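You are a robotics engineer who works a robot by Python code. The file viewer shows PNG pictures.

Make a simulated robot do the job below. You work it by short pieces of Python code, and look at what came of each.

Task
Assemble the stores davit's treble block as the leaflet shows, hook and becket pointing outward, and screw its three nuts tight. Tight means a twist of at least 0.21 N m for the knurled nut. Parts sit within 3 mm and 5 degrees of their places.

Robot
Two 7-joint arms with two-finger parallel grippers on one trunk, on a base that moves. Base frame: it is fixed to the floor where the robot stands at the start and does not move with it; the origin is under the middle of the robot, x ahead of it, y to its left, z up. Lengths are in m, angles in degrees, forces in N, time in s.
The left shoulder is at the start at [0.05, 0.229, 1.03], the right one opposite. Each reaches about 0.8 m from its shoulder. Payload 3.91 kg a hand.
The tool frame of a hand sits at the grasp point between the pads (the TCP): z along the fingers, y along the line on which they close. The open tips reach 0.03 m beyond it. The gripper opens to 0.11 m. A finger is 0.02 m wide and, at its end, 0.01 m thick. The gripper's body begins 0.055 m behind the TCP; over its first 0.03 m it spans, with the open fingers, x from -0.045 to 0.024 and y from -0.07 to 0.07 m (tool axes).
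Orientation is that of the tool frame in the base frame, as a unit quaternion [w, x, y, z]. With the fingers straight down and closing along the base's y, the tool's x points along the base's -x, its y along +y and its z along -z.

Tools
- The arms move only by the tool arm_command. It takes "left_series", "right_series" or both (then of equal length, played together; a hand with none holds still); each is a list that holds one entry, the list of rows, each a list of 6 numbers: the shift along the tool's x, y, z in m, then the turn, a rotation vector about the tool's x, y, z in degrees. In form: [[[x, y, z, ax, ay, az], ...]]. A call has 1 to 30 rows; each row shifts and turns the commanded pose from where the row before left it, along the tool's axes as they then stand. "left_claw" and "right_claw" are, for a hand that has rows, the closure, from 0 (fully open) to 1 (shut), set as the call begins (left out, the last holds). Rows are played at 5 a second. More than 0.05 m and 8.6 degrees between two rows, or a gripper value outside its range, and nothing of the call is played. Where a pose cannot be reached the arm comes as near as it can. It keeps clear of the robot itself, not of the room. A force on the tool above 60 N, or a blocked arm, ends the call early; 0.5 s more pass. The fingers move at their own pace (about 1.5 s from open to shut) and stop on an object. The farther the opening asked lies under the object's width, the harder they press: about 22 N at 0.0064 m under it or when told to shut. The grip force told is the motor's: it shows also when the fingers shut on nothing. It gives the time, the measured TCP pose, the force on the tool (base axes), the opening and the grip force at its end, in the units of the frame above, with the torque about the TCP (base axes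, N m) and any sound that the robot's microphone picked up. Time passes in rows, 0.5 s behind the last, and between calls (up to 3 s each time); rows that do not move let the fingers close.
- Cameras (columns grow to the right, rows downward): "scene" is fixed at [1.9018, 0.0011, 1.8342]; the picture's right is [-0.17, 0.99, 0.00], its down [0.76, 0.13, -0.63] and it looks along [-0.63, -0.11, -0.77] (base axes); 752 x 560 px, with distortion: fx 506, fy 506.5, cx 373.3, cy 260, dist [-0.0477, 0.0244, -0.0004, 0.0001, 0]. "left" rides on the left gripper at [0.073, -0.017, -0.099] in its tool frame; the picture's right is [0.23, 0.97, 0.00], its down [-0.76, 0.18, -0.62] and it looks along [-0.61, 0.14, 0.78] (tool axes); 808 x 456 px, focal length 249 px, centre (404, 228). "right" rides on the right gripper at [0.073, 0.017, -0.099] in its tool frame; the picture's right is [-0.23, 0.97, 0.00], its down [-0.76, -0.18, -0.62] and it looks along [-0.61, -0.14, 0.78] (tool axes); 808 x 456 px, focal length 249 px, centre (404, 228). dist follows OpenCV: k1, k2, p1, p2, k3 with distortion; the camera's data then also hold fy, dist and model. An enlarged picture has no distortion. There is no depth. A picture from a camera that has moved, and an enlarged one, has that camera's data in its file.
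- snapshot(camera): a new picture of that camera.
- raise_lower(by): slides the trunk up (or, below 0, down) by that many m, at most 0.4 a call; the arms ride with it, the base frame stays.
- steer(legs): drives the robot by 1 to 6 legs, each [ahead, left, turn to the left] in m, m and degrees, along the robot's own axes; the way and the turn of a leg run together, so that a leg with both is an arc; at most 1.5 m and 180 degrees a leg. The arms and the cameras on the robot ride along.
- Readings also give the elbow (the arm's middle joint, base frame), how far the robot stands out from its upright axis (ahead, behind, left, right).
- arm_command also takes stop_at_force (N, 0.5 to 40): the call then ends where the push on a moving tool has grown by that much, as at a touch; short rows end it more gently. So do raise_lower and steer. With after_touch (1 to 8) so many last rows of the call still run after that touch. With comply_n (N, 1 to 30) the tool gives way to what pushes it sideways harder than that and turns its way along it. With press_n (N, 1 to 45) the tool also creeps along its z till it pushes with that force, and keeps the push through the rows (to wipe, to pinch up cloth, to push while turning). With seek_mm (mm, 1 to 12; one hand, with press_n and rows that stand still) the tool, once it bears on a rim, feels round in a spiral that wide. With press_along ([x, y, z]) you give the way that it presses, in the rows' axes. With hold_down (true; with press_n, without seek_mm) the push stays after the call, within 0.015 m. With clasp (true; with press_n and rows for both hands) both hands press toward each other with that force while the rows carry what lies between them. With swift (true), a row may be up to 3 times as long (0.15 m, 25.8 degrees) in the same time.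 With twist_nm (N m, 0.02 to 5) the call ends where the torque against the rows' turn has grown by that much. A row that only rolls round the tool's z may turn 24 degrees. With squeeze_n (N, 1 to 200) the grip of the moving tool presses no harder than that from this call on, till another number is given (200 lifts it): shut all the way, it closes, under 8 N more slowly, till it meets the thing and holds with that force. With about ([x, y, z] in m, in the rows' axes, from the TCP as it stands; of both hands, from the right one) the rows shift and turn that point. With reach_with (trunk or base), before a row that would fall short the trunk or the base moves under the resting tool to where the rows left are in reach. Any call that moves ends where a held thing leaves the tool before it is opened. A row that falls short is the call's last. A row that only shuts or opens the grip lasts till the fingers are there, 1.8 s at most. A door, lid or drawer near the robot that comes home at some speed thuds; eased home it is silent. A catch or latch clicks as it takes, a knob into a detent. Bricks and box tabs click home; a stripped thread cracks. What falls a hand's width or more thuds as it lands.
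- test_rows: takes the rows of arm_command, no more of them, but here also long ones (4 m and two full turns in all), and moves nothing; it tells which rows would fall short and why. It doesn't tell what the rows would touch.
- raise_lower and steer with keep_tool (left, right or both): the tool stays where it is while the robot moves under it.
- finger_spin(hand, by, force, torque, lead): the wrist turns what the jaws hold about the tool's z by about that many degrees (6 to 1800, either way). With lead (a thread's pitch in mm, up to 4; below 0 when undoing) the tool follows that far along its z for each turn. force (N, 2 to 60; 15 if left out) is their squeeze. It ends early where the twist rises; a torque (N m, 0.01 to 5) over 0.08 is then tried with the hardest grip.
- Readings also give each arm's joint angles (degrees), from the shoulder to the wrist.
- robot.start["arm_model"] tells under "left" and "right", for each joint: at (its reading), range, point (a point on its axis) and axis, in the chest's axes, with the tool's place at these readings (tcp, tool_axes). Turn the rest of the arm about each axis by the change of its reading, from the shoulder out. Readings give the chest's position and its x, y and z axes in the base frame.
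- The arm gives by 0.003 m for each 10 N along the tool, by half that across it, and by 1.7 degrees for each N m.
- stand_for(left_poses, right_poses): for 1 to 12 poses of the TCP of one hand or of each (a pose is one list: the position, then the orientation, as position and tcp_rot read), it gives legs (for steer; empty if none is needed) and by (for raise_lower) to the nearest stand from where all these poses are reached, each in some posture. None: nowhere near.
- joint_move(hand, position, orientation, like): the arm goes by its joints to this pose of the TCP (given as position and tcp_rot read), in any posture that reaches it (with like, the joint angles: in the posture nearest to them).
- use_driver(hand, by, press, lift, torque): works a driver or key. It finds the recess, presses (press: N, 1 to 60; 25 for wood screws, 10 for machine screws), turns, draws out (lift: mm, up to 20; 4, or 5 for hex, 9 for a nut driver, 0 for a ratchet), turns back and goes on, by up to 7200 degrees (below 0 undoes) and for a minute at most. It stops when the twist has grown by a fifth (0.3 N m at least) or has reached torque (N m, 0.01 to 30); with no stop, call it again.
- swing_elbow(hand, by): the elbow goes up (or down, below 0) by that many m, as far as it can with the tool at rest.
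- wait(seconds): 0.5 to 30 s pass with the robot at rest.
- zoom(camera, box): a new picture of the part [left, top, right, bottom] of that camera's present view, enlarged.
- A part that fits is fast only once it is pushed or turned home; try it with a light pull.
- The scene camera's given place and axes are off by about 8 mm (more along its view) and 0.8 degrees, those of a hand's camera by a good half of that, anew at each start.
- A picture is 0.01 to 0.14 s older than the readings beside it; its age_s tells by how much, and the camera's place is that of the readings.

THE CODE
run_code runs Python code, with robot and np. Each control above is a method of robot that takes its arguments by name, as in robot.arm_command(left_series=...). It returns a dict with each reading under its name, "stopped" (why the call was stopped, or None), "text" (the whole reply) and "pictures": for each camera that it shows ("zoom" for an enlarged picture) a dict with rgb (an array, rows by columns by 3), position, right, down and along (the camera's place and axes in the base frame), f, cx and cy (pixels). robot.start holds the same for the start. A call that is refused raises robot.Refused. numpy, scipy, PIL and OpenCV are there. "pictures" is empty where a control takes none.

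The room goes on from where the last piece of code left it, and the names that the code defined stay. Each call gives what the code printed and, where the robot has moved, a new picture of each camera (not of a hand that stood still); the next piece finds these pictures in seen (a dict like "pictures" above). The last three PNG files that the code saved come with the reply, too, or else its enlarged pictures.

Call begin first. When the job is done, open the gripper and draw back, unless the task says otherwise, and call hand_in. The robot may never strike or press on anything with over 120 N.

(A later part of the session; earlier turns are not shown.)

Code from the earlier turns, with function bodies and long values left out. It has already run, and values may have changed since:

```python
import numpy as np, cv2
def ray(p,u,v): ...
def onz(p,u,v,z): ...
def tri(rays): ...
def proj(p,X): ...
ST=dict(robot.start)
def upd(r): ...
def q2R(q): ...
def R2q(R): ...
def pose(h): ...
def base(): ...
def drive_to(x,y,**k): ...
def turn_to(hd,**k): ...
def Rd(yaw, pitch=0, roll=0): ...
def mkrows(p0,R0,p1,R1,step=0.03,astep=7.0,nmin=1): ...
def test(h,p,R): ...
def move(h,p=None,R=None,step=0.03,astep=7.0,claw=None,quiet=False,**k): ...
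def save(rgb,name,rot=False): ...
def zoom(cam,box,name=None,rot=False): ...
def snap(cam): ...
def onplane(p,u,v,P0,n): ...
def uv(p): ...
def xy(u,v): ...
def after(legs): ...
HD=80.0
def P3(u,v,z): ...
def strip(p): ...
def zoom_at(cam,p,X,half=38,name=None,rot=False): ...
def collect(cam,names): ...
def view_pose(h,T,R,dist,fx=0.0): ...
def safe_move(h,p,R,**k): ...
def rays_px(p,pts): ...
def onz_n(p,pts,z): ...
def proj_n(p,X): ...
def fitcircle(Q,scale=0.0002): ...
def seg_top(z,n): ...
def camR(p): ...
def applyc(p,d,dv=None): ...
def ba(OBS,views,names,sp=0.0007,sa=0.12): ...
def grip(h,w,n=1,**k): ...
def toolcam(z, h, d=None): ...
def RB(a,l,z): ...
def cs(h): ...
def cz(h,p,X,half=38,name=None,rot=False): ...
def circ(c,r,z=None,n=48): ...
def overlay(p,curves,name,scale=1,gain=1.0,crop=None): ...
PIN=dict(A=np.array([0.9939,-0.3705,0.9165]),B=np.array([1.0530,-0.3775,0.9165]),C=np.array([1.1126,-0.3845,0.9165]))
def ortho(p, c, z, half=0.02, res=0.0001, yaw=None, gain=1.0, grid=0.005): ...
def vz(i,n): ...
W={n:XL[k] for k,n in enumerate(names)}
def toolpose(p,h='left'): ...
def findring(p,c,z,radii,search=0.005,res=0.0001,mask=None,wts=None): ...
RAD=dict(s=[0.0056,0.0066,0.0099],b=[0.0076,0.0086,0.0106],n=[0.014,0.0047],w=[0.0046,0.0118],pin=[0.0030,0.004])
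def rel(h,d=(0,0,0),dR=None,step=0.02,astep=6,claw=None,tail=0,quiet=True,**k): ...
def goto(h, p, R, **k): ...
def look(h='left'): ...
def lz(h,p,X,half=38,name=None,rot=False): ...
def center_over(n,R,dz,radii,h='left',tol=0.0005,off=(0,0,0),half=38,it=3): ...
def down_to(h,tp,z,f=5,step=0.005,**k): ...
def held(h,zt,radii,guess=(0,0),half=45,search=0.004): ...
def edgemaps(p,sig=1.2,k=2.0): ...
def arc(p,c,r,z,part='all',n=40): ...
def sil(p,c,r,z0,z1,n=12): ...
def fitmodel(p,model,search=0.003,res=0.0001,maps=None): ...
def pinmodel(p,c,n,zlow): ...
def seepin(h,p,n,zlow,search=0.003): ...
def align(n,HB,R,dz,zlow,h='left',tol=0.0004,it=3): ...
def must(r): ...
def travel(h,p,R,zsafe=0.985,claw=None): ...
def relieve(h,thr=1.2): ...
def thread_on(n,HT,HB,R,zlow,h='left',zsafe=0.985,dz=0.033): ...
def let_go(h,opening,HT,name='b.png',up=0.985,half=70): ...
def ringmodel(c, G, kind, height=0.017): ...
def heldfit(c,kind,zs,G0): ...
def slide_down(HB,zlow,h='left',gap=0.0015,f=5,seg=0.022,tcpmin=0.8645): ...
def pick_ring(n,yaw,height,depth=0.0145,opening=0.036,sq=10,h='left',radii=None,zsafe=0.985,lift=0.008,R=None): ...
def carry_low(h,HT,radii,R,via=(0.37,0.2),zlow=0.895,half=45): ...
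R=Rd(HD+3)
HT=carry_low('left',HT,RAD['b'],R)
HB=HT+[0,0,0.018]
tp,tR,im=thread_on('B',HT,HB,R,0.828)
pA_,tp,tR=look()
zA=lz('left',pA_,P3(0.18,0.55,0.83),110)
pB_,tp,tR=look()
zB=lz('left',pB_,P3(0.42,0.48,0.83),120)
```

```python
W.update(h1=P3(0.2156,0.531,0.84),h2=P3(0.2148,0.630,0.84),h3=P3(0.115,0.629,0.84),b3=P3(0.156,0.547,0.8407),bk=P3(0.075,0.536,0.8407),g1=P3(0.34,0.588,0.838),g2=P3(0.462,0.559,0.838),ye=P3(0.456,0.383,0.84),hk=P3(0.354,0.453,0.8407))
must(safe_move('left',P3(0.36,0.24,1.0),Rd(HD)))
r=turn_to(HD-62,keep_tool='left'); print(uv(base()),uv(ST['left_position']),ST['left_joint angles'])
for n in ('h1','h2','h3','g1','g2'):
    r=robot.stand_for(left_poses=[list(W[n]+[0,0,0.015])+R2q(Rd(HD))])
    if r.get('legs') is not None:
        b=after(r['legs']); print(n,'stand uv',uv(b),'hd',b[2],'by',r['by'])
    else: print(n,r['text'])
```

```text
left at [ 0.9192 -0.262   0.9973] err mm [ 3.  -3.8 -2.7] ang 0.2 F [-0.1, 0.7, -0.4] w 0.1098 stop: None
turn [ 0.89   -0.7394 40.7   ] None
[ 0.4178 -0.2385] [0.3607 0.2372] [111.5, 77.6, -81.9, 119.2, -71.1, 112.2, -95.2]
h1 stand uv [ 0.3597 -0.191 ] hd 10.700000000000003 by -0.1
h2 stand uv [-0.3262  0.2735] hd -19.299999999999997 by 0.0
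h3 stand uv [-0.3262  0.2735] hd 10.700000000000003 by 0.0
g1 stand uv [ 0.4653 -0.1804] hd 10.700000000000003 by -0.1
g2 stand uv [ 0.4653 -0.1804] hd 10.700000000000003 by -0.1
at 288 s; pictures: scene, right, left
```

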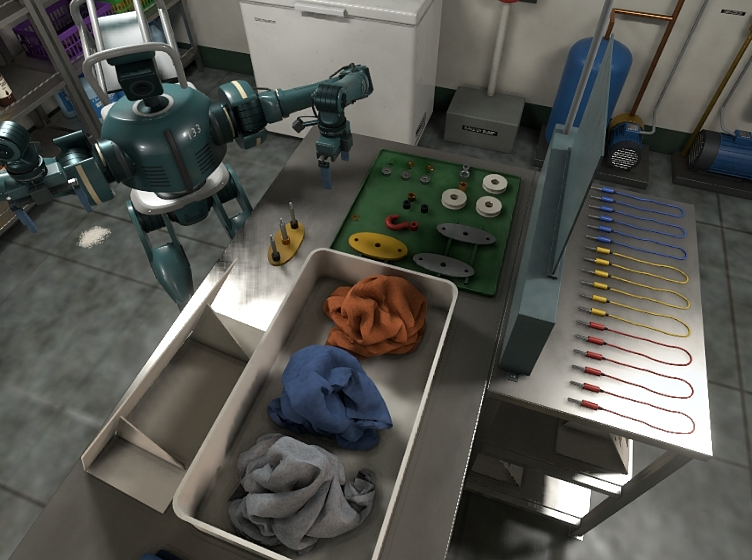

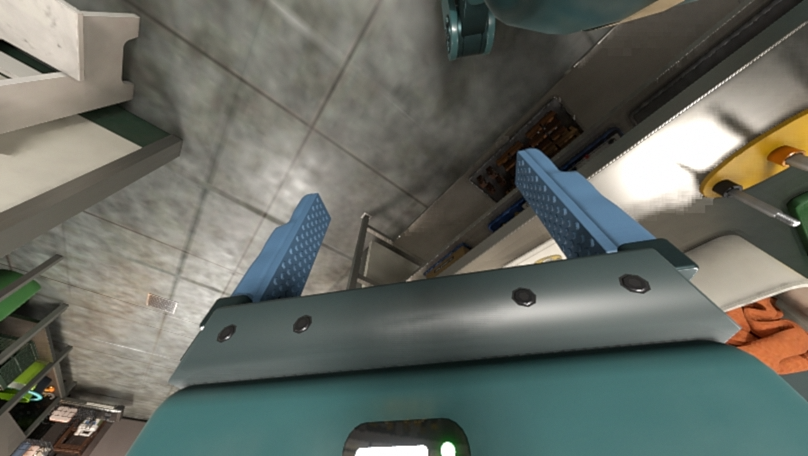

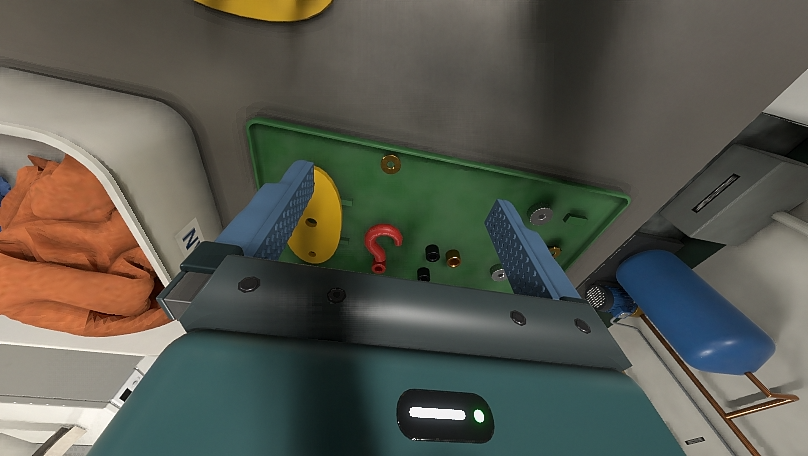

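```python
print(ST['text'][-400:])
must(safe_move('left',P3(0.34,0.36,1.0),Rd(HD)))
r=turn_to(15,keep_tool='left'); print(uv(base()),uv(ST['left_position']),ST['left_joint angles'])
r=drive_to(*xy(0.33,-0.205),keep_tool='left'); print(uv(base()),uv(ST['left_position']),ST['left_joint angles'])
print(ST['text'][-500:])
for n in ('h1','h2','h3','g1','g2','bk'):
    print(n,test('left',W[n]+[0,0,0.015],Rd(HD))[:260])
for n in 'ABC':
    print(n,test('left',PIN[n]+[0,0,0.07],Rd(HD+93))[:260])
```

```text
_grip_force: 0.0
right_joint angles: [168.9, 79.1, -114.9, 135.8, -39.9, 114.8, -115.0]
right_elbow: [1.2889, -1.0945, 1.1033]
trunk travel left (down, up): [-0.251, 0.252]
robot x, y, heading: [0.89, -0.7394, 40.7]
stands out: [0.389, 0.295, 0.591, 0.594]
chest position: [0.8869, -0.7398, 1.0312]
chest axes: [[0.7577, 0.6526, 0.0], [-0.6526, 0.7577, -0.0001], [-0.0001, 0.0, 1.0]]
cut short: leg 1
left at [ 0.9196 -0.136   0.9973] err mm [ 2.3  0.5 -2.7] ang 0.3 F [0.2, -0.4, -0.4] w 0.1098 stop: None
turn [ 0.8868 -0.7396 34.2   ] None
[ 0.4146 -0.2392] [0.3409 0.36  ] [116.8, 83.9, -90.7, 97.6, -83.3, 115.1, -118.8]
drive [ 0.8091 -0.6906 34.    ] None
[ 0.3296 -0.2045] [0.3425 0.3604] [113.2, 73.5, -89.5, 101.1, -78.7, 110.9, -104.2]
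956, 0.0]
right_wrist_force: [-0.3, -0.1, -0.2]
right_ft_torque: [-0.01, -0.02, -0.01]
right_grip_width: 0.11
right_grip_force: 0.0
right_joint angles: [168.7, 79.5, -115.1, 136.3, -40.3, 114.6, -115.0]
right_elbow: [1.1692, -1.09, 1.1051]
trunk travel left (down, up): [-0.254, 0.249]
robot x, y, heading: [0.8091, -0.6906, 34.0]
stands out: [0.459, 0.295, 0.58, 0.595]
chest position: [0.8108, -0.6912, 1.0343]
chest axes: [[0.8293, 0.5588, 0.0], [-0.5588, 0.8293, -0.0003], [-0.0001, 0.0002, 1.0]]
h1 every row is in reach
h2 left hand would fall short: row 8 (row 8: joint 7 at its end (1 is at the shoulder); short by 0.03 m and 0.0 degrees; no clear posture reaches the last pose from here; it does with the base 0.071 m ahead and 0.071 to the left; it does with the tool turned by [
h3 left hand would fall short: row 8, 9 (row 8: joint 7 at its end (1 is at the shoulder); short by 0.008 m and 0.0 degrees; no clear posture reaches the last pose from here; it does with the base 0.071 m ahead and 0.071 to the left; it does with the tool turned 
g1 every row is in reach
g2 left hand would fall short: row 7 (row 7: the arm is stretched; short by 0.009 m and 0.0 degrees; no clear posture reaches the last pose from here; it does with the base 0.1 m ahead and 0.0 to the left; it does with the tool turned by [30.0, -5.0, 0.0] degrees
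bk every row is in reach
A every row is in reach
B every row is in reach
C every row is in reach
at 294 s; pictures: scene, right, left
```

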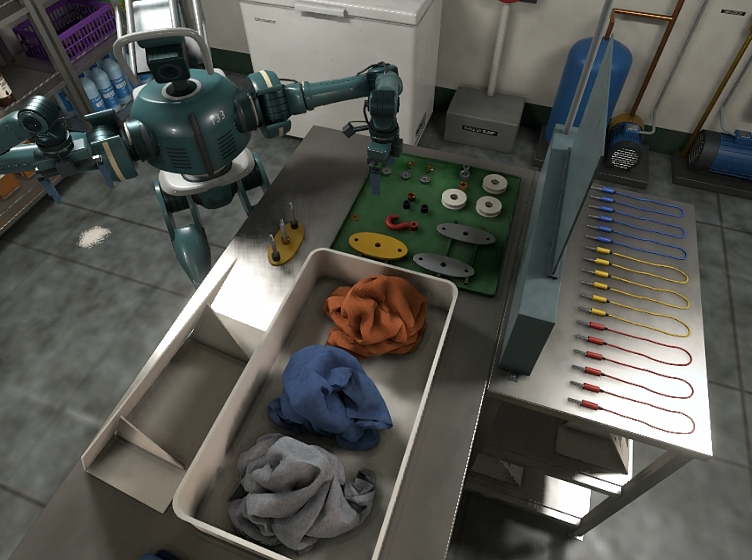

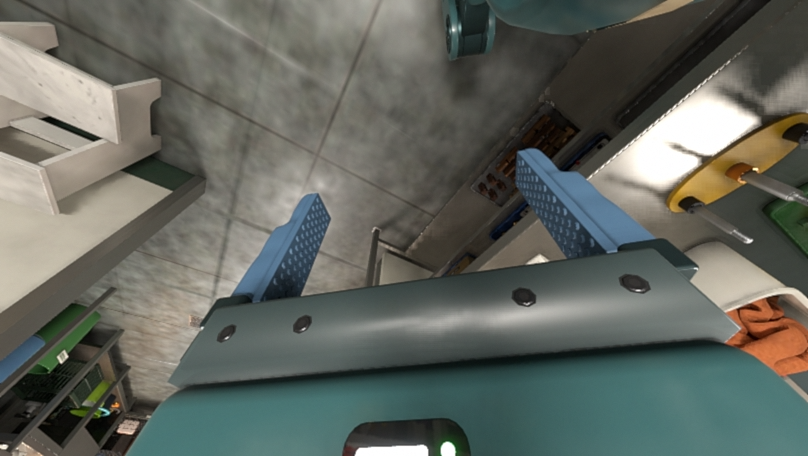

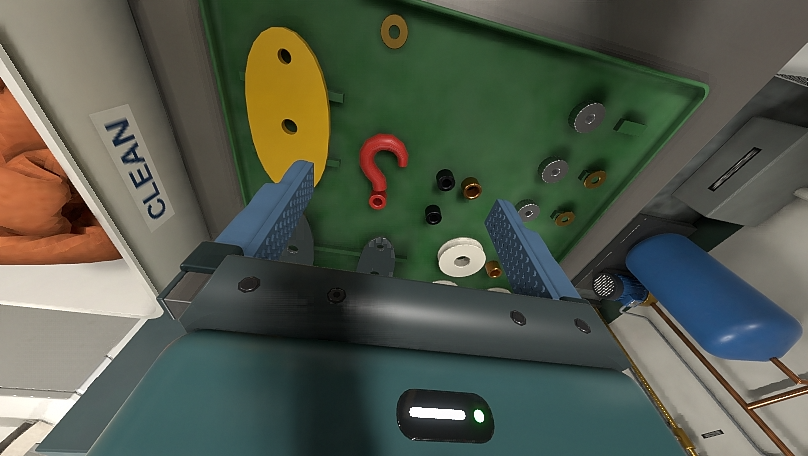

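```python
RAD['h']=[0.0116,0.0126,0.0345]
R=Rd(HD+45)
travel('left',W['h1']+[0,0,0.06],R,0.99,claw=1-0.088/0.11)
p,tp,tR=look(); z=lz('left',p,W['h1'],65,'b.png',True)
X,s=findring(z,W['h1'],0.84,RAD['h']); print(X,s,tp)
save(ortho(z,X,0.84,0.045,0.00015,yaw=HD+45),'a.png')
```

```text
[0.8236 0.0542 0.84  ] 0.7343511502889444 [0.8217 0.0518 0.9001]
at 298 s; pictures: scene, left, b.png, a.png
```

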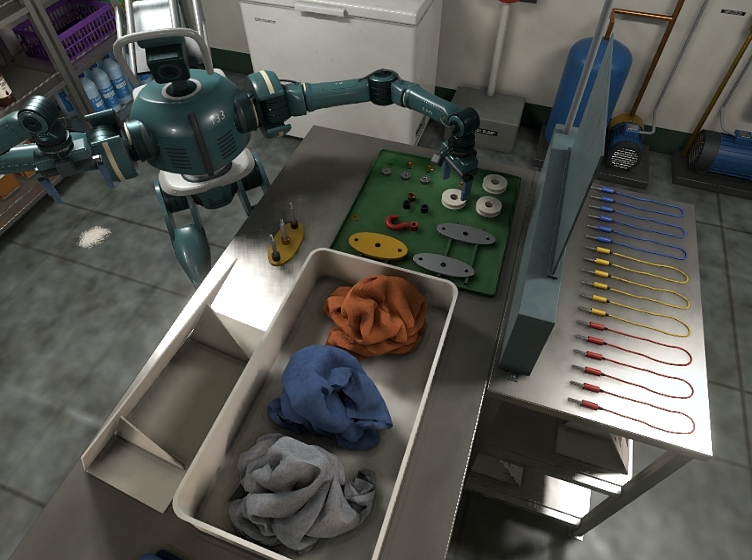

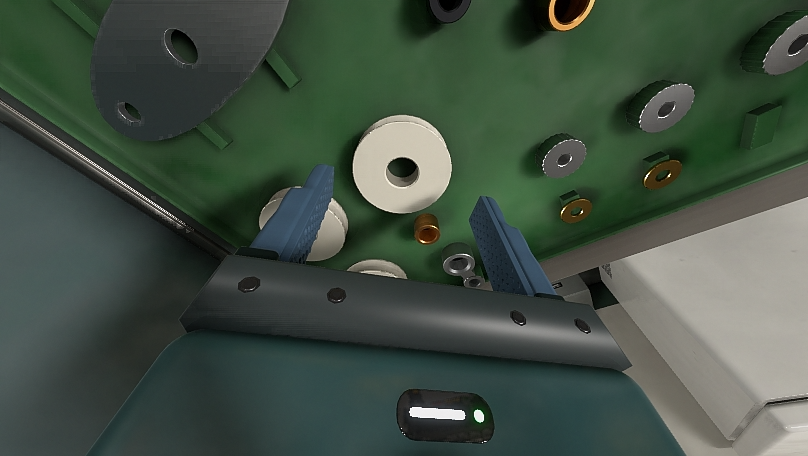

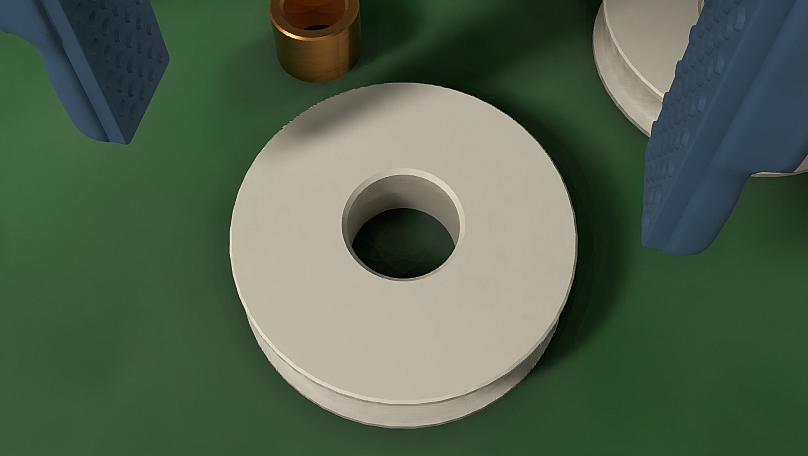

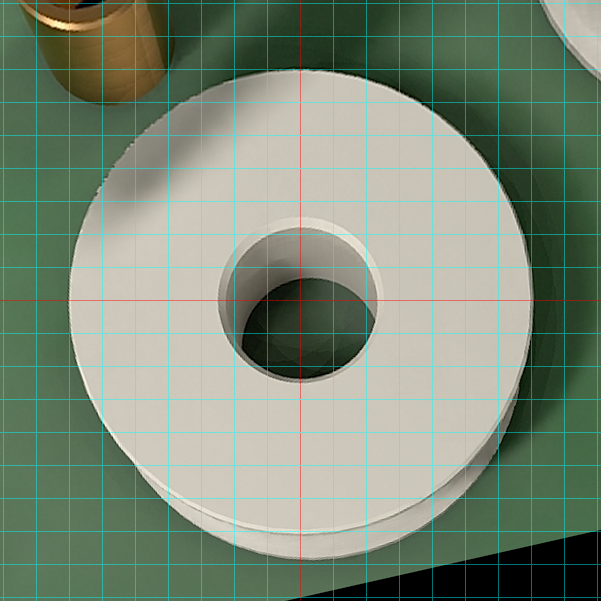

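```python
W['h1']=X
z,tp=center_over('h1',R,0.045,RAD['h'],tol=0.0008,half=65,it=2)
must(rel('left',(0,0,0.84+0.022-tp[2]),step=0.005,stop_at_force=4))
z,tp=center_over('h1',R,0.022,RAD['h'],half=75,it=1)
r=down_to('left',tp,0.850,f=3,step=0.001)
p,tp,tR=look(); print('touch',tp,ST['left_position'],ST['left_mean force'])
rel('left',(0,0,0.0008))
grip('left',0.0,n=6,squeeze_n=12)
p,tp0,tR0=look(); zt=tp0[2]-0.84
H0,c=held('left',zt,RAD['h'],half=80)
must(rel('left',(0,0,0.008),step=0.004)); upd(robot.wait(seconds=2.5))
HT,c=held('left',zt,RAD['h'],half=80); HB=HT+[0,0,0.016]
save(overlay(c,[circ(HT,.0125),circ(HT,.035,HT[2]+.0005),circ(HB,.035,HB[2]-.0005)],None,1,1.0)[::-1,::-1],'a.png')
```

```text
h1 [823.7317  54.1944 840.    ] score 0.73 d [  2.    2.4 -15.1] ang 0.18
h1 [823.7317  53.3944 840.    ] score 0.70 d [-0.4 -0.4  0.3] ang 0.40
h1 [823.5317  54.5944 840.    ] score 0.72 d [-1.2  0.8  0.2] ang 0.36
left at [0.8224, 0.0549, 0.8531] F [0.5, -0.2, -0.2] None w 0.0879 stop: stopped in row 12 (left hand): the force on the tool changed by as much as was asked; the commanded pose now lies on the row's line, as far along as the tool got
touch [0.8222 0.0545 0.8541] [0.8222, 0.0549, 0.8531] [-0.08, -0.07, -0.11]
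left grip 0.0676 force 10.8 None
held [ 2.1  -0.3  14.84] score 0.65
held [ 2.1  -0.3  14.84] score 0.64
at 314 s; pictures: scene, left, a.png
```

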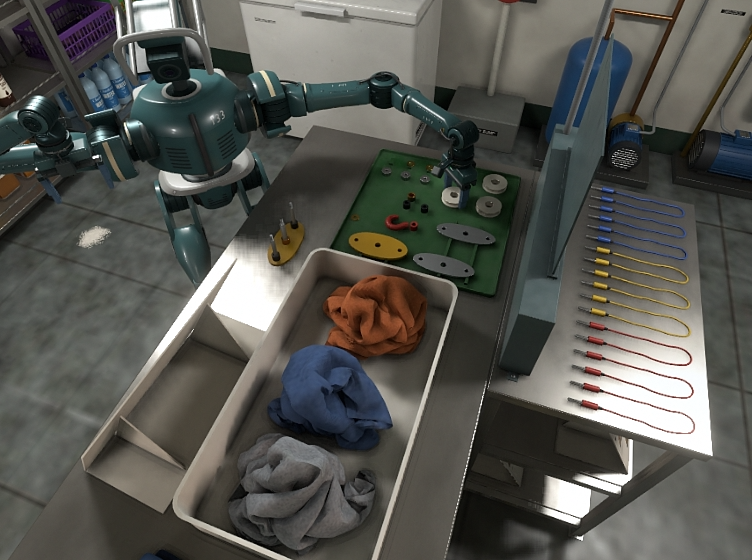

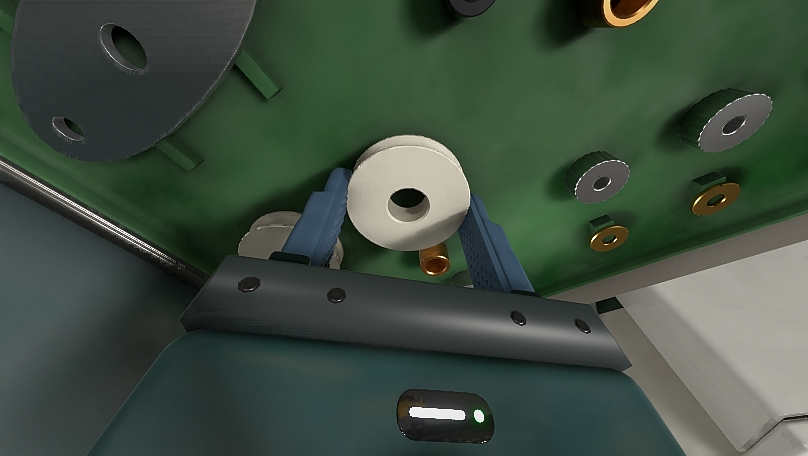

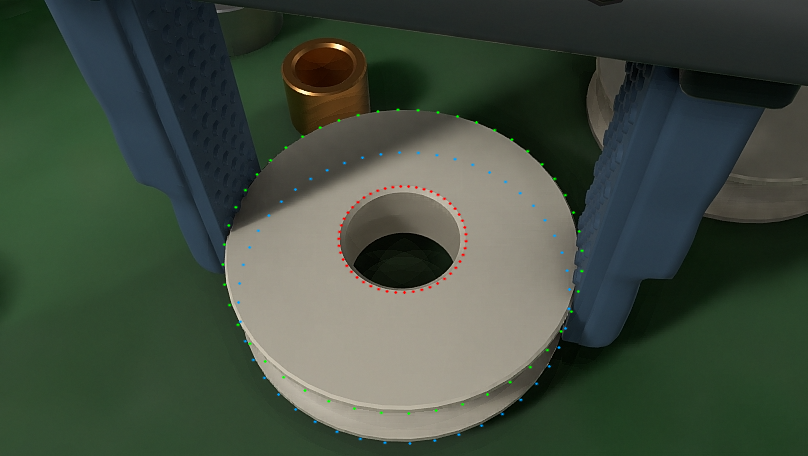

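```python
R=Rd(HD+55)
HT=carry_low('left',HT,RAD['h'],R,via=(0.36,0.24),half=80); HB=HT+[0,0,0.016]
travel('left',PIN['B']-R.apply(HB)+[0,0,0.012],R,0.96)
def allpins(p,zlow,h='left',which='ABC',search=0.004):
    out={}
    for n in which:
        u,v=proj(p,PIN[n])
        if 15<u<793 and 12<v<300:
            X,s,z,Xm=seepin(h,p,n,zlow,search); out[n]=(X,s,z,Xm); print(n,(u.round(),v.round()),((X-PIN[n])*1000).round(1),'score %.2f'%s)
    return out
def pinsheet(out,name='a.png'):
    ims=[]
    for n,(X,s,z,Xm) in out.items():
        u,v=proj(z,X).astype(int); u=int(np.clip(u,130,808-130)); v=int(np.clip(v,130,456-130))
        ims.append(overlay(z,[Xm],None,1,1.6,(u-130,v-130,u+130,v+130))[::-1,::-1])
    if ims and name: save(np.hstack(ims),name)
    return ims
p,tp,tR=look(); out=allpins(p,0.85); pinsheet(out); print((PIN['B']-(tp+tR.apply(HB)))*1000,ST['left_joint angles'])
```

```text
held [ 2.1  -0.3  14.84] score 0.58
A (np.float64(441.0), np.float64(245.0)) [-0.4 -1.7  0. ] score 0.14
B (np.float64(409.0), np.float64(183.0)) [-0.7  0.2  0. ] score 0.08
C (np.float64(360.0), np.float64(88.0)) [-0.8 -3.1  0. ] score 0.70
[ -0.8362  -1.1069 -10.7325] [103.7, 39.4, -82.7, 114.8, -73.6, 100.1, -1.8]
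at 323 s; pictures: scene, left, a.png
```

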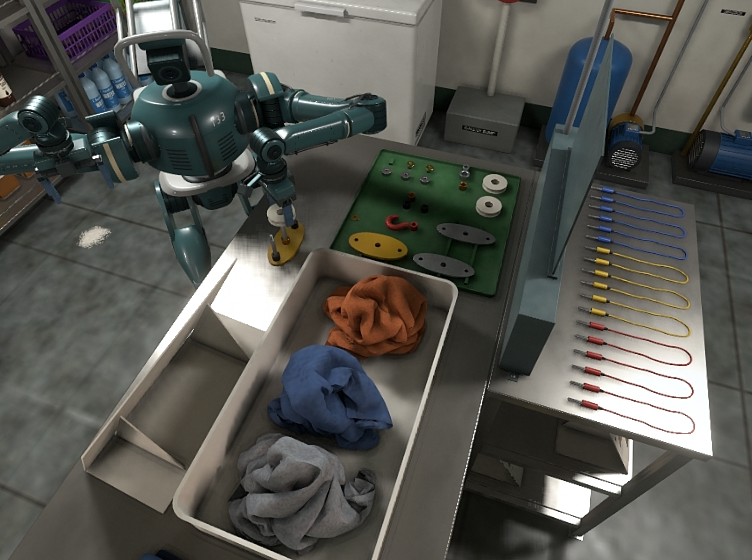

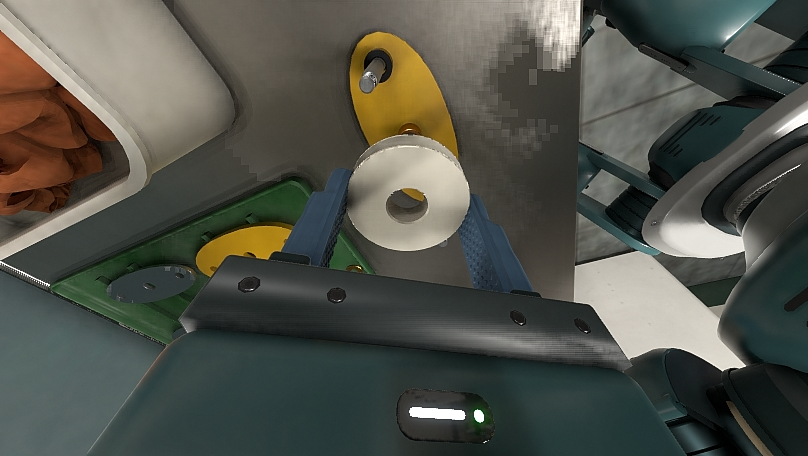

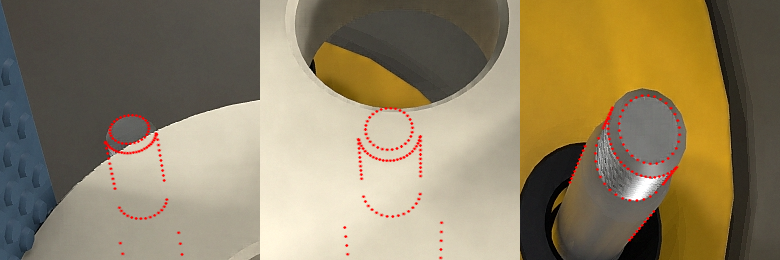

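```python
PIN['C']=out['C'][0]; PIN['B']=PIN['B']+[-0.0006,-0.002,0]
d=PIN['B']-(tp+tR.apply(HB)); rel('left',(d[0],d[1],0))
must(rel('left',(0,0,PIN['B'][2]-0.008-(tp+tR.apply(HT))[2]),step=0.005,stop_at_force=3))
def center_on_pin(n,HT,R,h='left',zvis=None,corr=True,gain=0.9,search=0.004):
    p,tp,tR=look(h); zt=(tp+tR.apply(HT))[2]
    X,s,z,Xm=seepin(h,p,n,zt if zvis is None else zvis,search); d=X-(tp+tR.apply(HT)); print('pin - bore',(d*1000).round(2),'score %.2f'%s,'ang',np.degrees((tR*R.inv()).as_rotvec()).round(2),ST[h+'_mean force'])
    if s<0.3: raise Exception('weak fit')
    PIN[n]=X
    if corr: rel(h,(d[0]*gain,d[1]*gain,0),R*tR.inv())
    return tp,tR,z,Xm
tp,tR,z,Xm=center_on_pin('B',HT,R)
must(rel('left',(0,0,-0.025),step=0.005,stop_at_force=3))
tp,tR,z,Xm=center_on_pin('B',HT,R)
overlay(z,[Xm],'a.png'); print(tp,tp+tR.apply(HB))
```

```text
pin - bore [-1.02 -2.26  9.37] score 0.68 ang [ 0.35  0.09 -0.21] [0.18, 0.1, -0.54]
pin - bore [ 1.01 -0.69 34.68] score 0.64 ang [-0.15  0.01  0.21] [-0.15, -0.29, -0.75]
[ 1.0502 -0.3772  0.8967] [ 1.0519 -0.3785  0.8658]
at 329 s; pictures: scene, left, a.png
```

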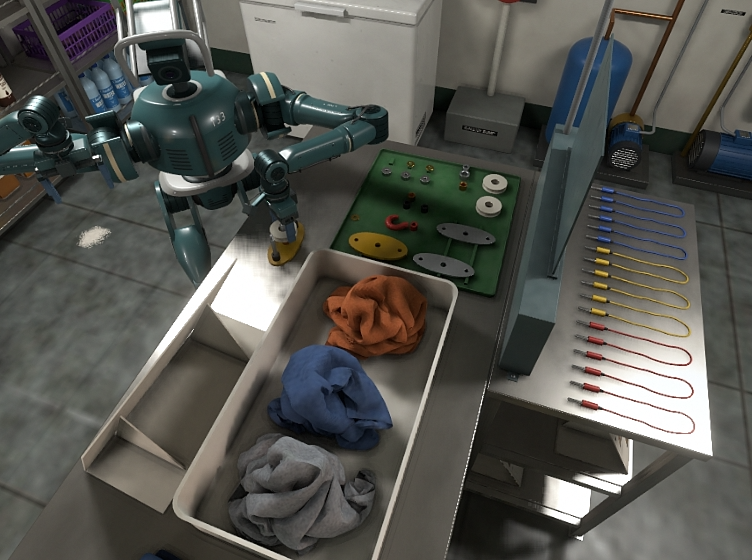

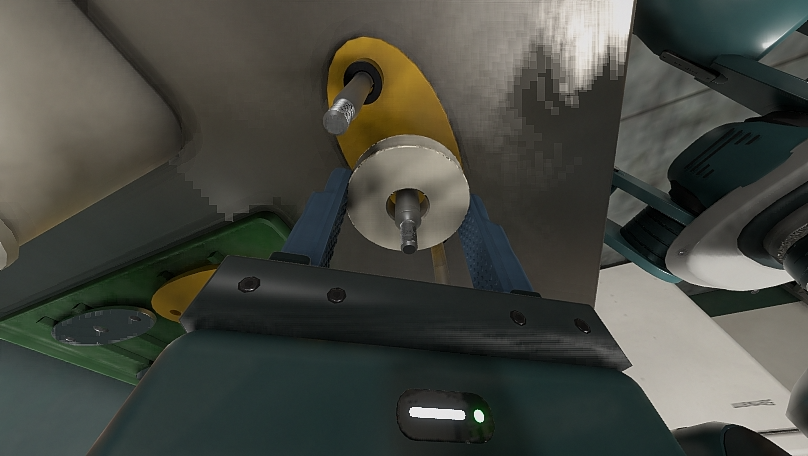

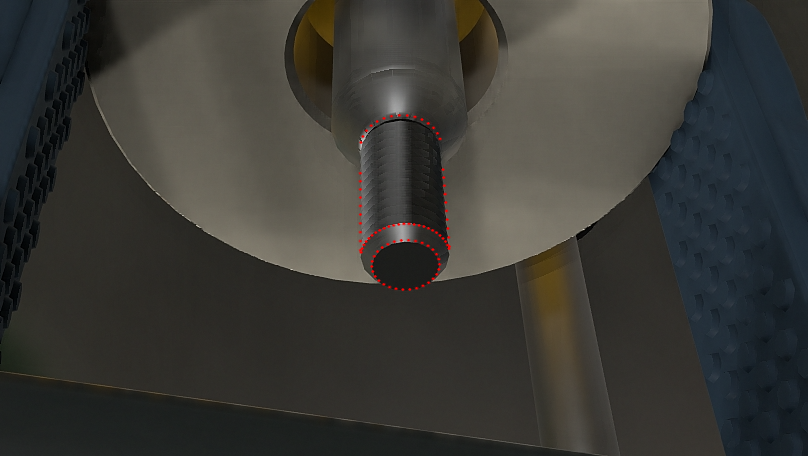

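```python
must(rel('left',(0,0,-0.013),step=0.004,stop_at_force=3))
tp,tR,z,Xm=center_on_pin('B',HT,R)
r=down_to('left',tp,0.8645,f=3,step=0.0015,tail=2)
p,tp,tR=look(); print(tp,tp+tR.apply(HB),ST['left_mean force'])
z=lz('left',p,tp+tR.apply(HT),80,'a.png',True)
zs=zoom('scene',[255,210,320,275],'b.png')
```

```text
pin - bore [-0.34  0.13 48.3 ] score 0.55 ang [-0.32  0.01  0.29] [0.14, 0.28, -0.39]
left at [1.0517, -0.3796, 0.8655] F [0.0, 0.1, -1.2] [-0.06, -0.11, -0.67] w 0.0676 stop: None
[ 1.0513 -0.3798  0.8658] [ 1.0532 -0.3809  0.8349] [-0.16, 0.09, -0.65]
at 335 s; pictures: scene, left, a.png, b.png
```

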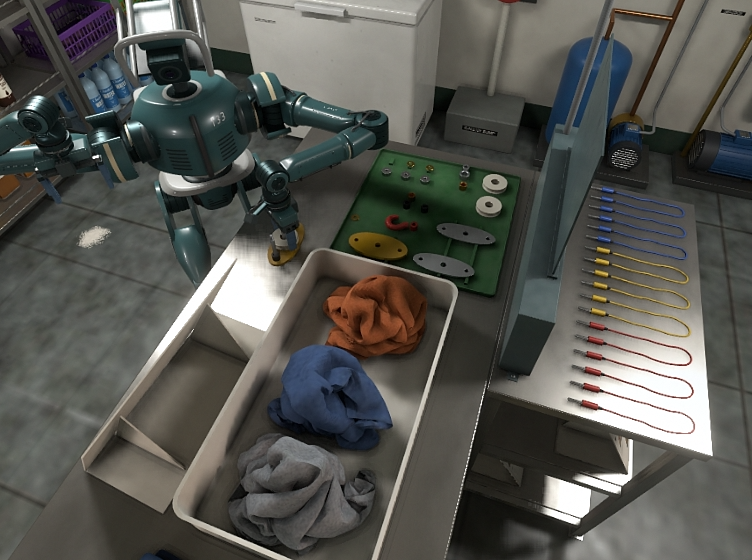

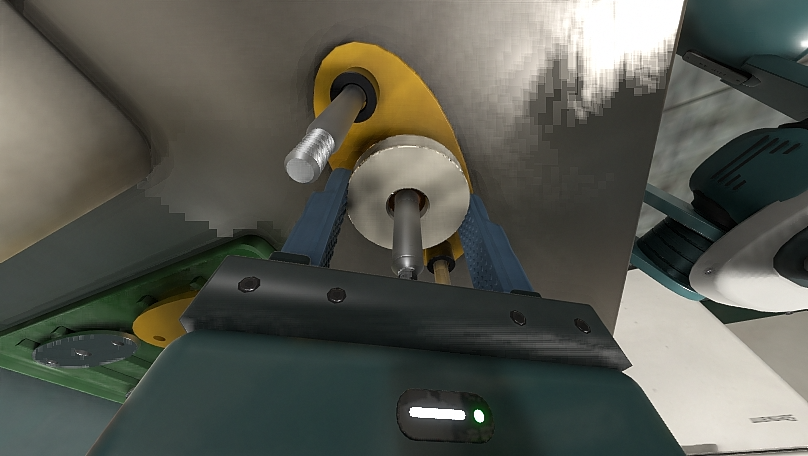

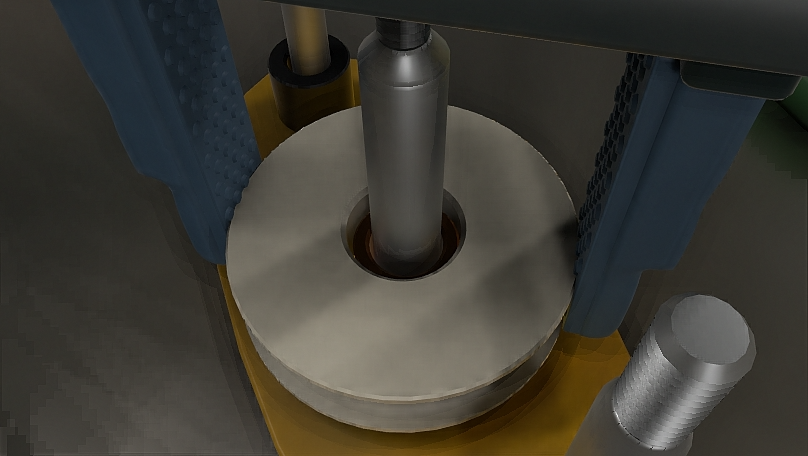

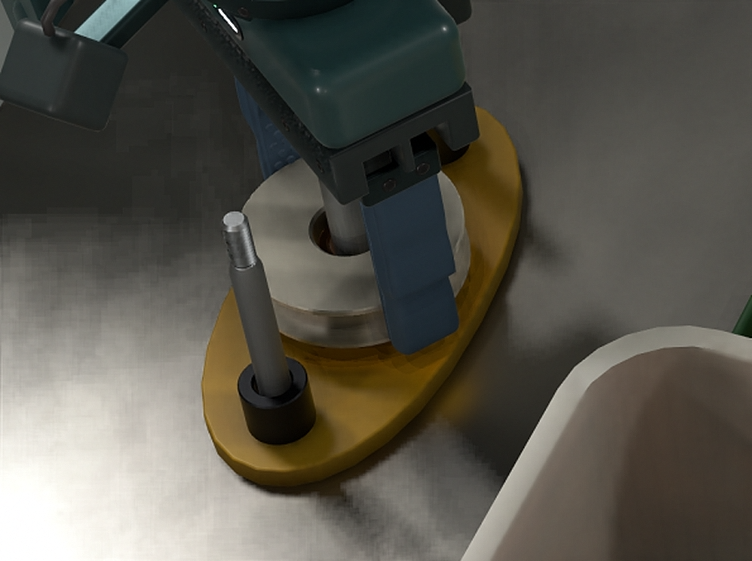

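```python
z=let_go('left',0.084,HT,'a.png',half=80)
must(safe_move('left',P3(0.38,0.35,0.985),Rd(HD+20)))
must(safe_move('left',P3(0.34,0.52,0.93),Rd(HD)))
p1,tp,tR=look(); z1=lz('left',p1,W['g1'],70,'b.png',True)
must(safe_move('left',W['g1']+[0,0,0.055],Rd(HD)))
p2,tp,tR=look(); z2=lz('left',p2,W['g1']-P3(0,0.02,0)+P3(0,0,0),90,'c.png',True); print(ST['left_joint angles'])
```

```text
left grip 0.0847 force 0.1 None
left at [ 0.9532 -0.1532  0.9862] err mm [-1.8  0.1  1.2] ang 0.2 F [-0.3, 0.3, 0.2] w 0.0847 stop: None
left at [0.9464 0.0179 0.9303] err mm [ 1.3 -3.2  0.3] ang 0.5 F [0.5, 0.1, 0.2] w 0.0847 stop: None
left at [0.9571 0.0883 0.8914] err mm [ 0.2  0.3 -1.6] ang 0.4 F [1.3, -0.3, 0.7] w 0.0847 stop: None
[95.2, 41.9, -86.6, 17.1, -95.4, 95.5, -159.2]
at 348 s; pictures: scene, left, a.png, b.png, c.png
```

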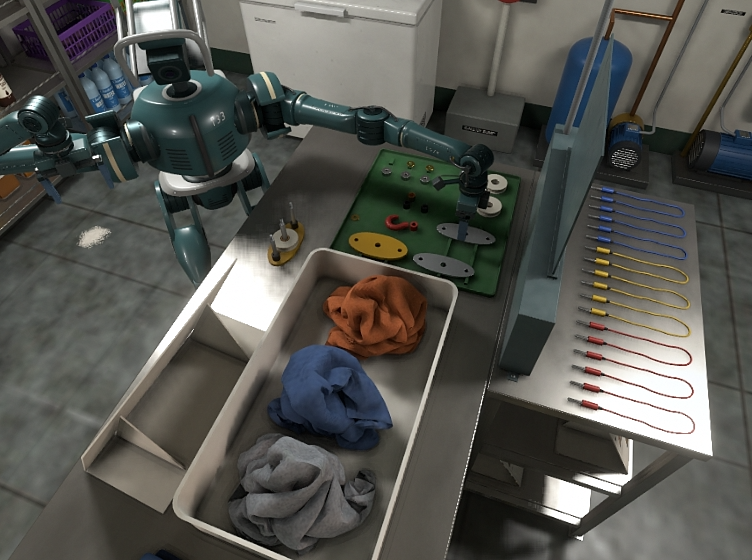

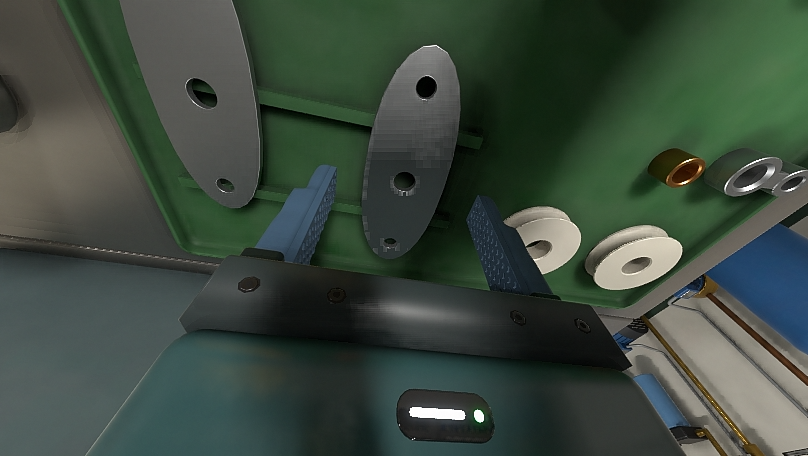

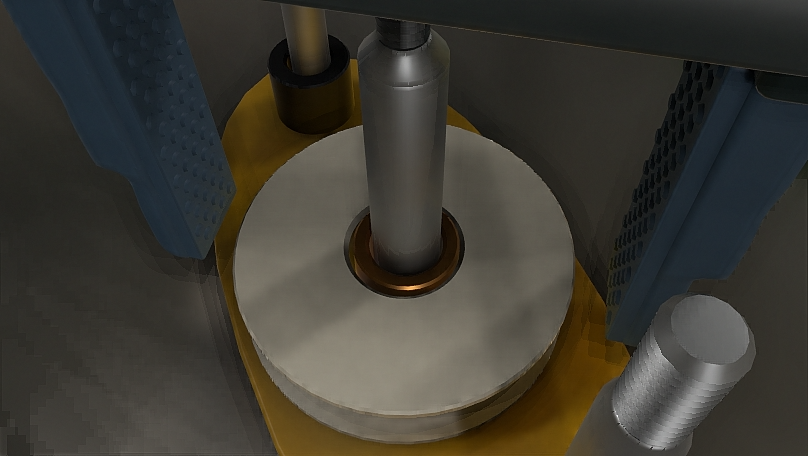

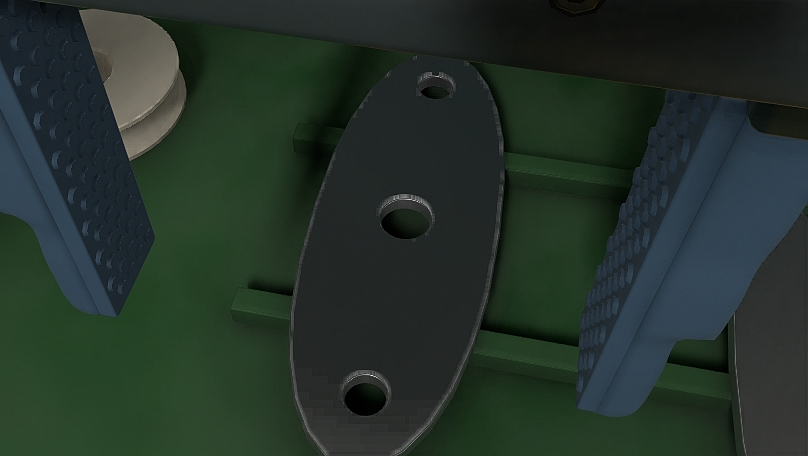

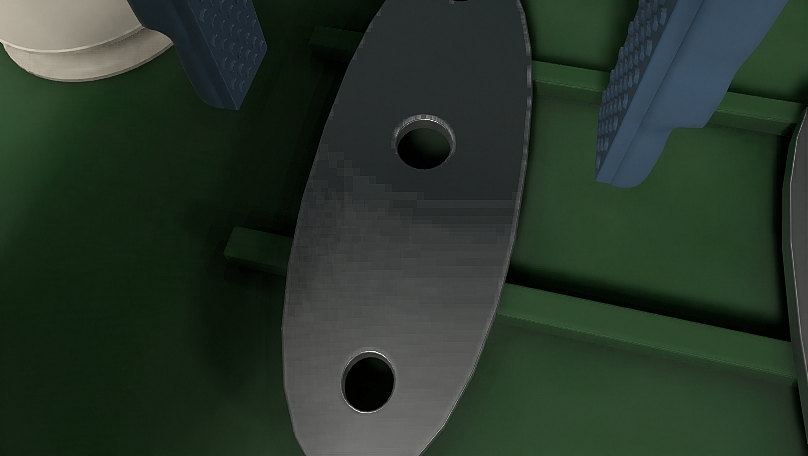

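```python
def holemodel(p,c,r,sgn=-1,ch=0.001):
    return [arc(p,c,r+ch,c[2],'all',40),arc(p,c,r,c[2]+sgn*ch,'all',40)]
def fithole(p,c,r,sgn=-1,search=0.003,maps=None):
    d,s,Xm=fitmodel(p,holemodel(p,c,r,sgn),search,0.0001,maps); return np.array(c)+d,s,Xm
zg=0.835
res=[]
for z,pts in ((z1,[(406,216),(367,392)]),(z2,[(424,141),(369,381)])):
    mp=edgemaps(z); o=[]
    for (u,v),r in zip(pts,(0.0076,0.0056)):
        X,s,Xm=fithole(z,onz(z,807-u,455-v,zg),r,maps=mp); o.append((X,s,Xm))
    D=np.linalg.norm(o[0][0]-o[1][0]); hc=z['position'][2]-zg
    print([(a[0],round(a[1],2)) for a in o],D,'z if 60mm',z['position'][2]-hc*0.06/D); res.append(o)
for k in (0,1): print(tri([(z['position'],(res[i][k][0]-z['position'])/np.linalg.norm(res[i][k][0]-z['position'])) for i,z in enumerate((z1,z2))]))
save(np.hstack([ortho(z2,res[1][0][0],zg,0.015,gain=2),ortho(z2,res[1][1][0],zg,0.015,gain=2)]),'a.png')
```

```text
[(array([0.9576, 0.0946, 0.835 ]), 0.77), (array([0.9478, 0.0351, 0.835 ]), 0.81)] 0.06032530577773976 z if 60mm 0.8360602715194678
[(array([0.9572, 0.0943, 0.835 ]), 0.8), (array([0.9474, 0.0347, 0.835 ]), 0.77)] 0.060427402001143334 z if 60mm 0.8361177571125462
(array([0.9574, 0.0933, 0.8368]), [0.00017794987438138828, 0.00017794987438122771])
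(array([0.9477, 0.0344, 0.8366]), [0.00014069827433825808, 0.00014069827433807762])
at 348 s; pictures: a.png
```

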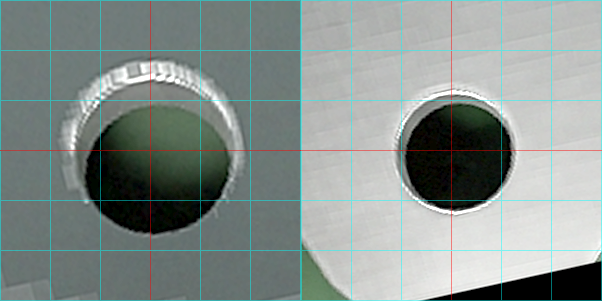

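```python
def see_plate(p,c,yaw,h='left',search=0.004,half=90):
    # middle hole and the hole on the camera's side, in the base frame
    fw=np.array([np.cos(np.radians(yaw)),np.sin(np.radians(yaw)),0])
    z=lz(h,p,c-fw*0.025,half); mp=edgemaps(z)
    X0,s0,M0=fithole(z,c,0.0076,search=search,maps=mp); X1,s1,M1=fithole(z,X0-fw*0.06,0.0056,search=search,maps=mp)
    d=X0-X1; y=np.degrees(np.arctan2(d[1],d[0])); y=yaw+(y-yaw+180)%360-180
    print('plate',(X0*1000).round(1),'yaw %.2f dist %.2f scores %.2f %.2f'%(y,np.linalg.norm(d)*1000,s0,s1))
    if min(s0,s1)<0.3: raise Exception('weak fit')
    return X0,y,z
def held_plate(zt,h='left',g=(0,0),half=105,r0=0.0076,r1=0.0056):
    p,tp,tR=look(h); z=lz(h,p,tp+tR.apply([0.032,0,zt]),half); c=toolcam(z,h); mp=edgemaps(c)
    X0,s0,M0=fithole(c,[g[0],g[1],zt],r0,1,0.004,mp); X1,s1,M1=fithole(c,X0+[0.06,0,0],r1,1,0.004,mp)
    d=X1-X0; print('held plate',(X0*1000).round(2),(X1*1000).round(2),'dist %.2f ang %.2f scores %.2f %.2f'%(np.linalg.norm(d)*1000,np.degrees(np.arctan2(d[1],d[0])),s0,s1))
    return X0,X1,overlay(c,[M0,M1],None,1,1.6)[::-1,::-1]
def pick_plate(n,yaw,sq=20,opening=0.08,h='left'):
    for dz in (0.045,0.028):
        p,tp,tR=look(h); X,yaw,z=see_plate(p,W[n],yaw,h); W[n]=X; R=Rd(yaw)
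        must(rel(h,X+[0,0,dz]-tp,R*tR.inv(),step=0.005,stop_at_force=4))
    p,tp,tR=look(h); X,yaw,z=see_plate(p,W[n],yaw,h,half=105); d=X-tp; print('off',d*1000)
    rel(h,(d[0],d[1],0),Rd(yaw)*tR.inv())
    must(down_to(h,tp,0.856,f=3,step=0.002))
    grip(h,0.0,n=7,squeeze_n=sq)
    p,tp0,tR0=look(h); zt=tp0[2]-W[n][2]
    held_plate(zt,h); F0_=np.array(ST[h+'_mean force'])
    must(rel(h,(0,0,0.008),step=0.004)); upd(robot.wait(seconds=2.5)); print('weight',np.array(ST[h+'_mean force']),F0_,ST[h+'_grip_width'])
    return held_plate(zt,h)
W['g1']=np.array([0.9573,0.0938,0.836])
H0,H1,im=pick_plate('g1',80.7); save(im,'a.png')
```

```text
plate [957.6  93.9 836. ] yaw 80.43 dist 60.15 scores 0.82 0.76
plate [957.6  92.9 836. ] yaw 80.36 dist 60.12 scores 0.76 0.70
plate [957.1  93.1 836. ] yaw 80.39 dist 60.20 scores 0.71 0.68
off [  0.4994   3.3188 -37.2258]
left at [0.9576, 0.0899, 0.8711] F [0.2, 0.0, 0.4] None w 0.0847 stop: None
left grip 0.0 force 16.3 None
held plate [-1.   -1.6  35.73] [57.2   0.2  35.73] dist 58.23 ang 1.77 scores 0.30 0.69
weight [0.   0.04 0.19] [-0.32 -0.24 -0.02] 0.0
held plate [-0.9  -1.6  35.73] [58.4  -1.8  35.73] dist 59.30 ang -0.19 scores 0.33 0.54
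at 360 s; pictures: scene, left, a.png
```

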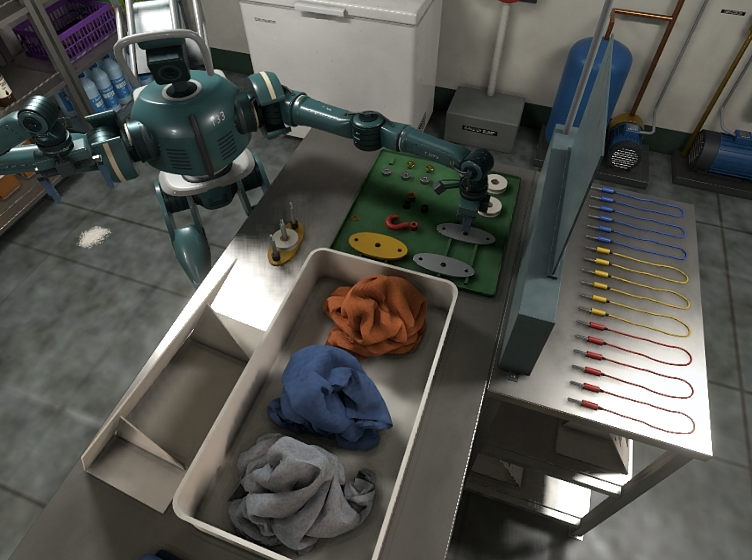

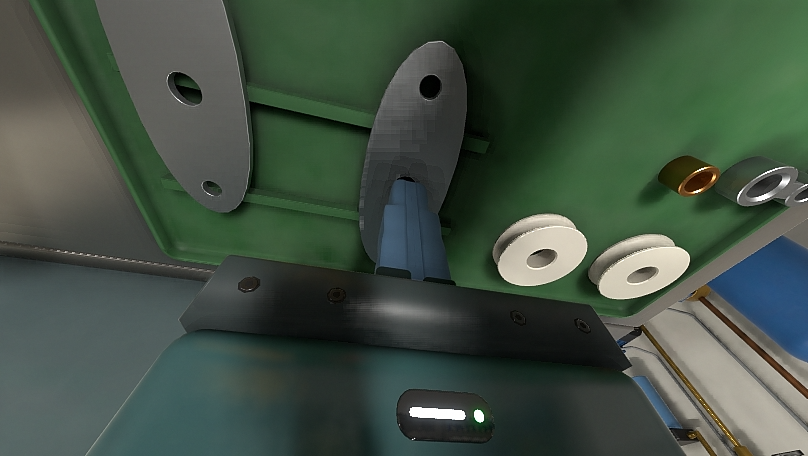

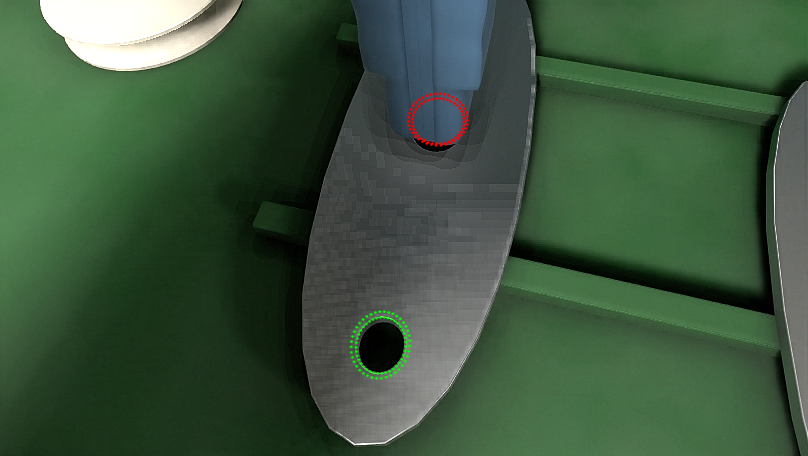

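```python
print(ST['left_joint angles'],ST['left_position'],ST['chest position'],ST['trunk travel left (down, up)'])
r=rel('left',(0,0,0.03)); print(r['text'])
grip('left',0.08)
print(test('left',W['g1']+[0,0,0.02],Rd(80.4)))
```

```text
[94.6, 38.1, -91.2, 9.3, -91.2, 93.8, -162.2] [0.957, 0.0904, 0.8807] [0.8112, -0.6916, 1.031] [-0.251, 0.252]
clock: 360.8
left_position: [0.9566, 0.0891, 0.8888]
left_tcp_rot: [0.0, -0.647, 0.762, 0.002]
left_wrist_force: [0.3, 0.4, 0.4]
left_ft_torque: [-0.01, 0.01, -0.01]
left_grip_width: 0.0
left_grip_force: 16.1
left_joint angles: [95.5, 37.5, -91.4, 8.3, -91.5, 94.5, -162.7]
left_elbow: [0.8432, -0.1846, 1.0549]
left hand out of reach, approached as far as the arm can: row 1 (row 1: the arm is stretched; short by 0.007 m and 0.0 degrees)
right_position: [1.1387, -0.8256, 1.0546]
right_tcp_rot: [0.001, -0.293, 0.956, 0.001]
right_wrist_force: [-0.1, 0.0, 0.2]
right_ft_torque: [-0.01, 0.01, 0.0]
right_grip_width: 0.11
right_grip_force: 0.1
right_joint angles: [168.5, 79.2, -114.6, 135.8, -39.9, 114.9, -115.0]
right_elbow: [1.1704, -1.0895, 1.1057]
left joints allow a turn about the tool's z of: [10.0, -330.0]
trunk travel left (down, up): [-0.251, 0.252]
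robot x, y, heading: [0.8092, -0.6908, 34.0]
stands out: [0.615, 0.295, 0.622, 0.595]
chest position: [0.8112, -0.6919, 1.031]
chest axes: [[0.8293, 0.5588, 0.0001], [-0.5588, 0.8293, 0.0003], [0.0, -0.0003, 1.0]]
left grip 0.0805 force 0.0 None
every row is in reach
at 362 s; pictures: scene, left
```

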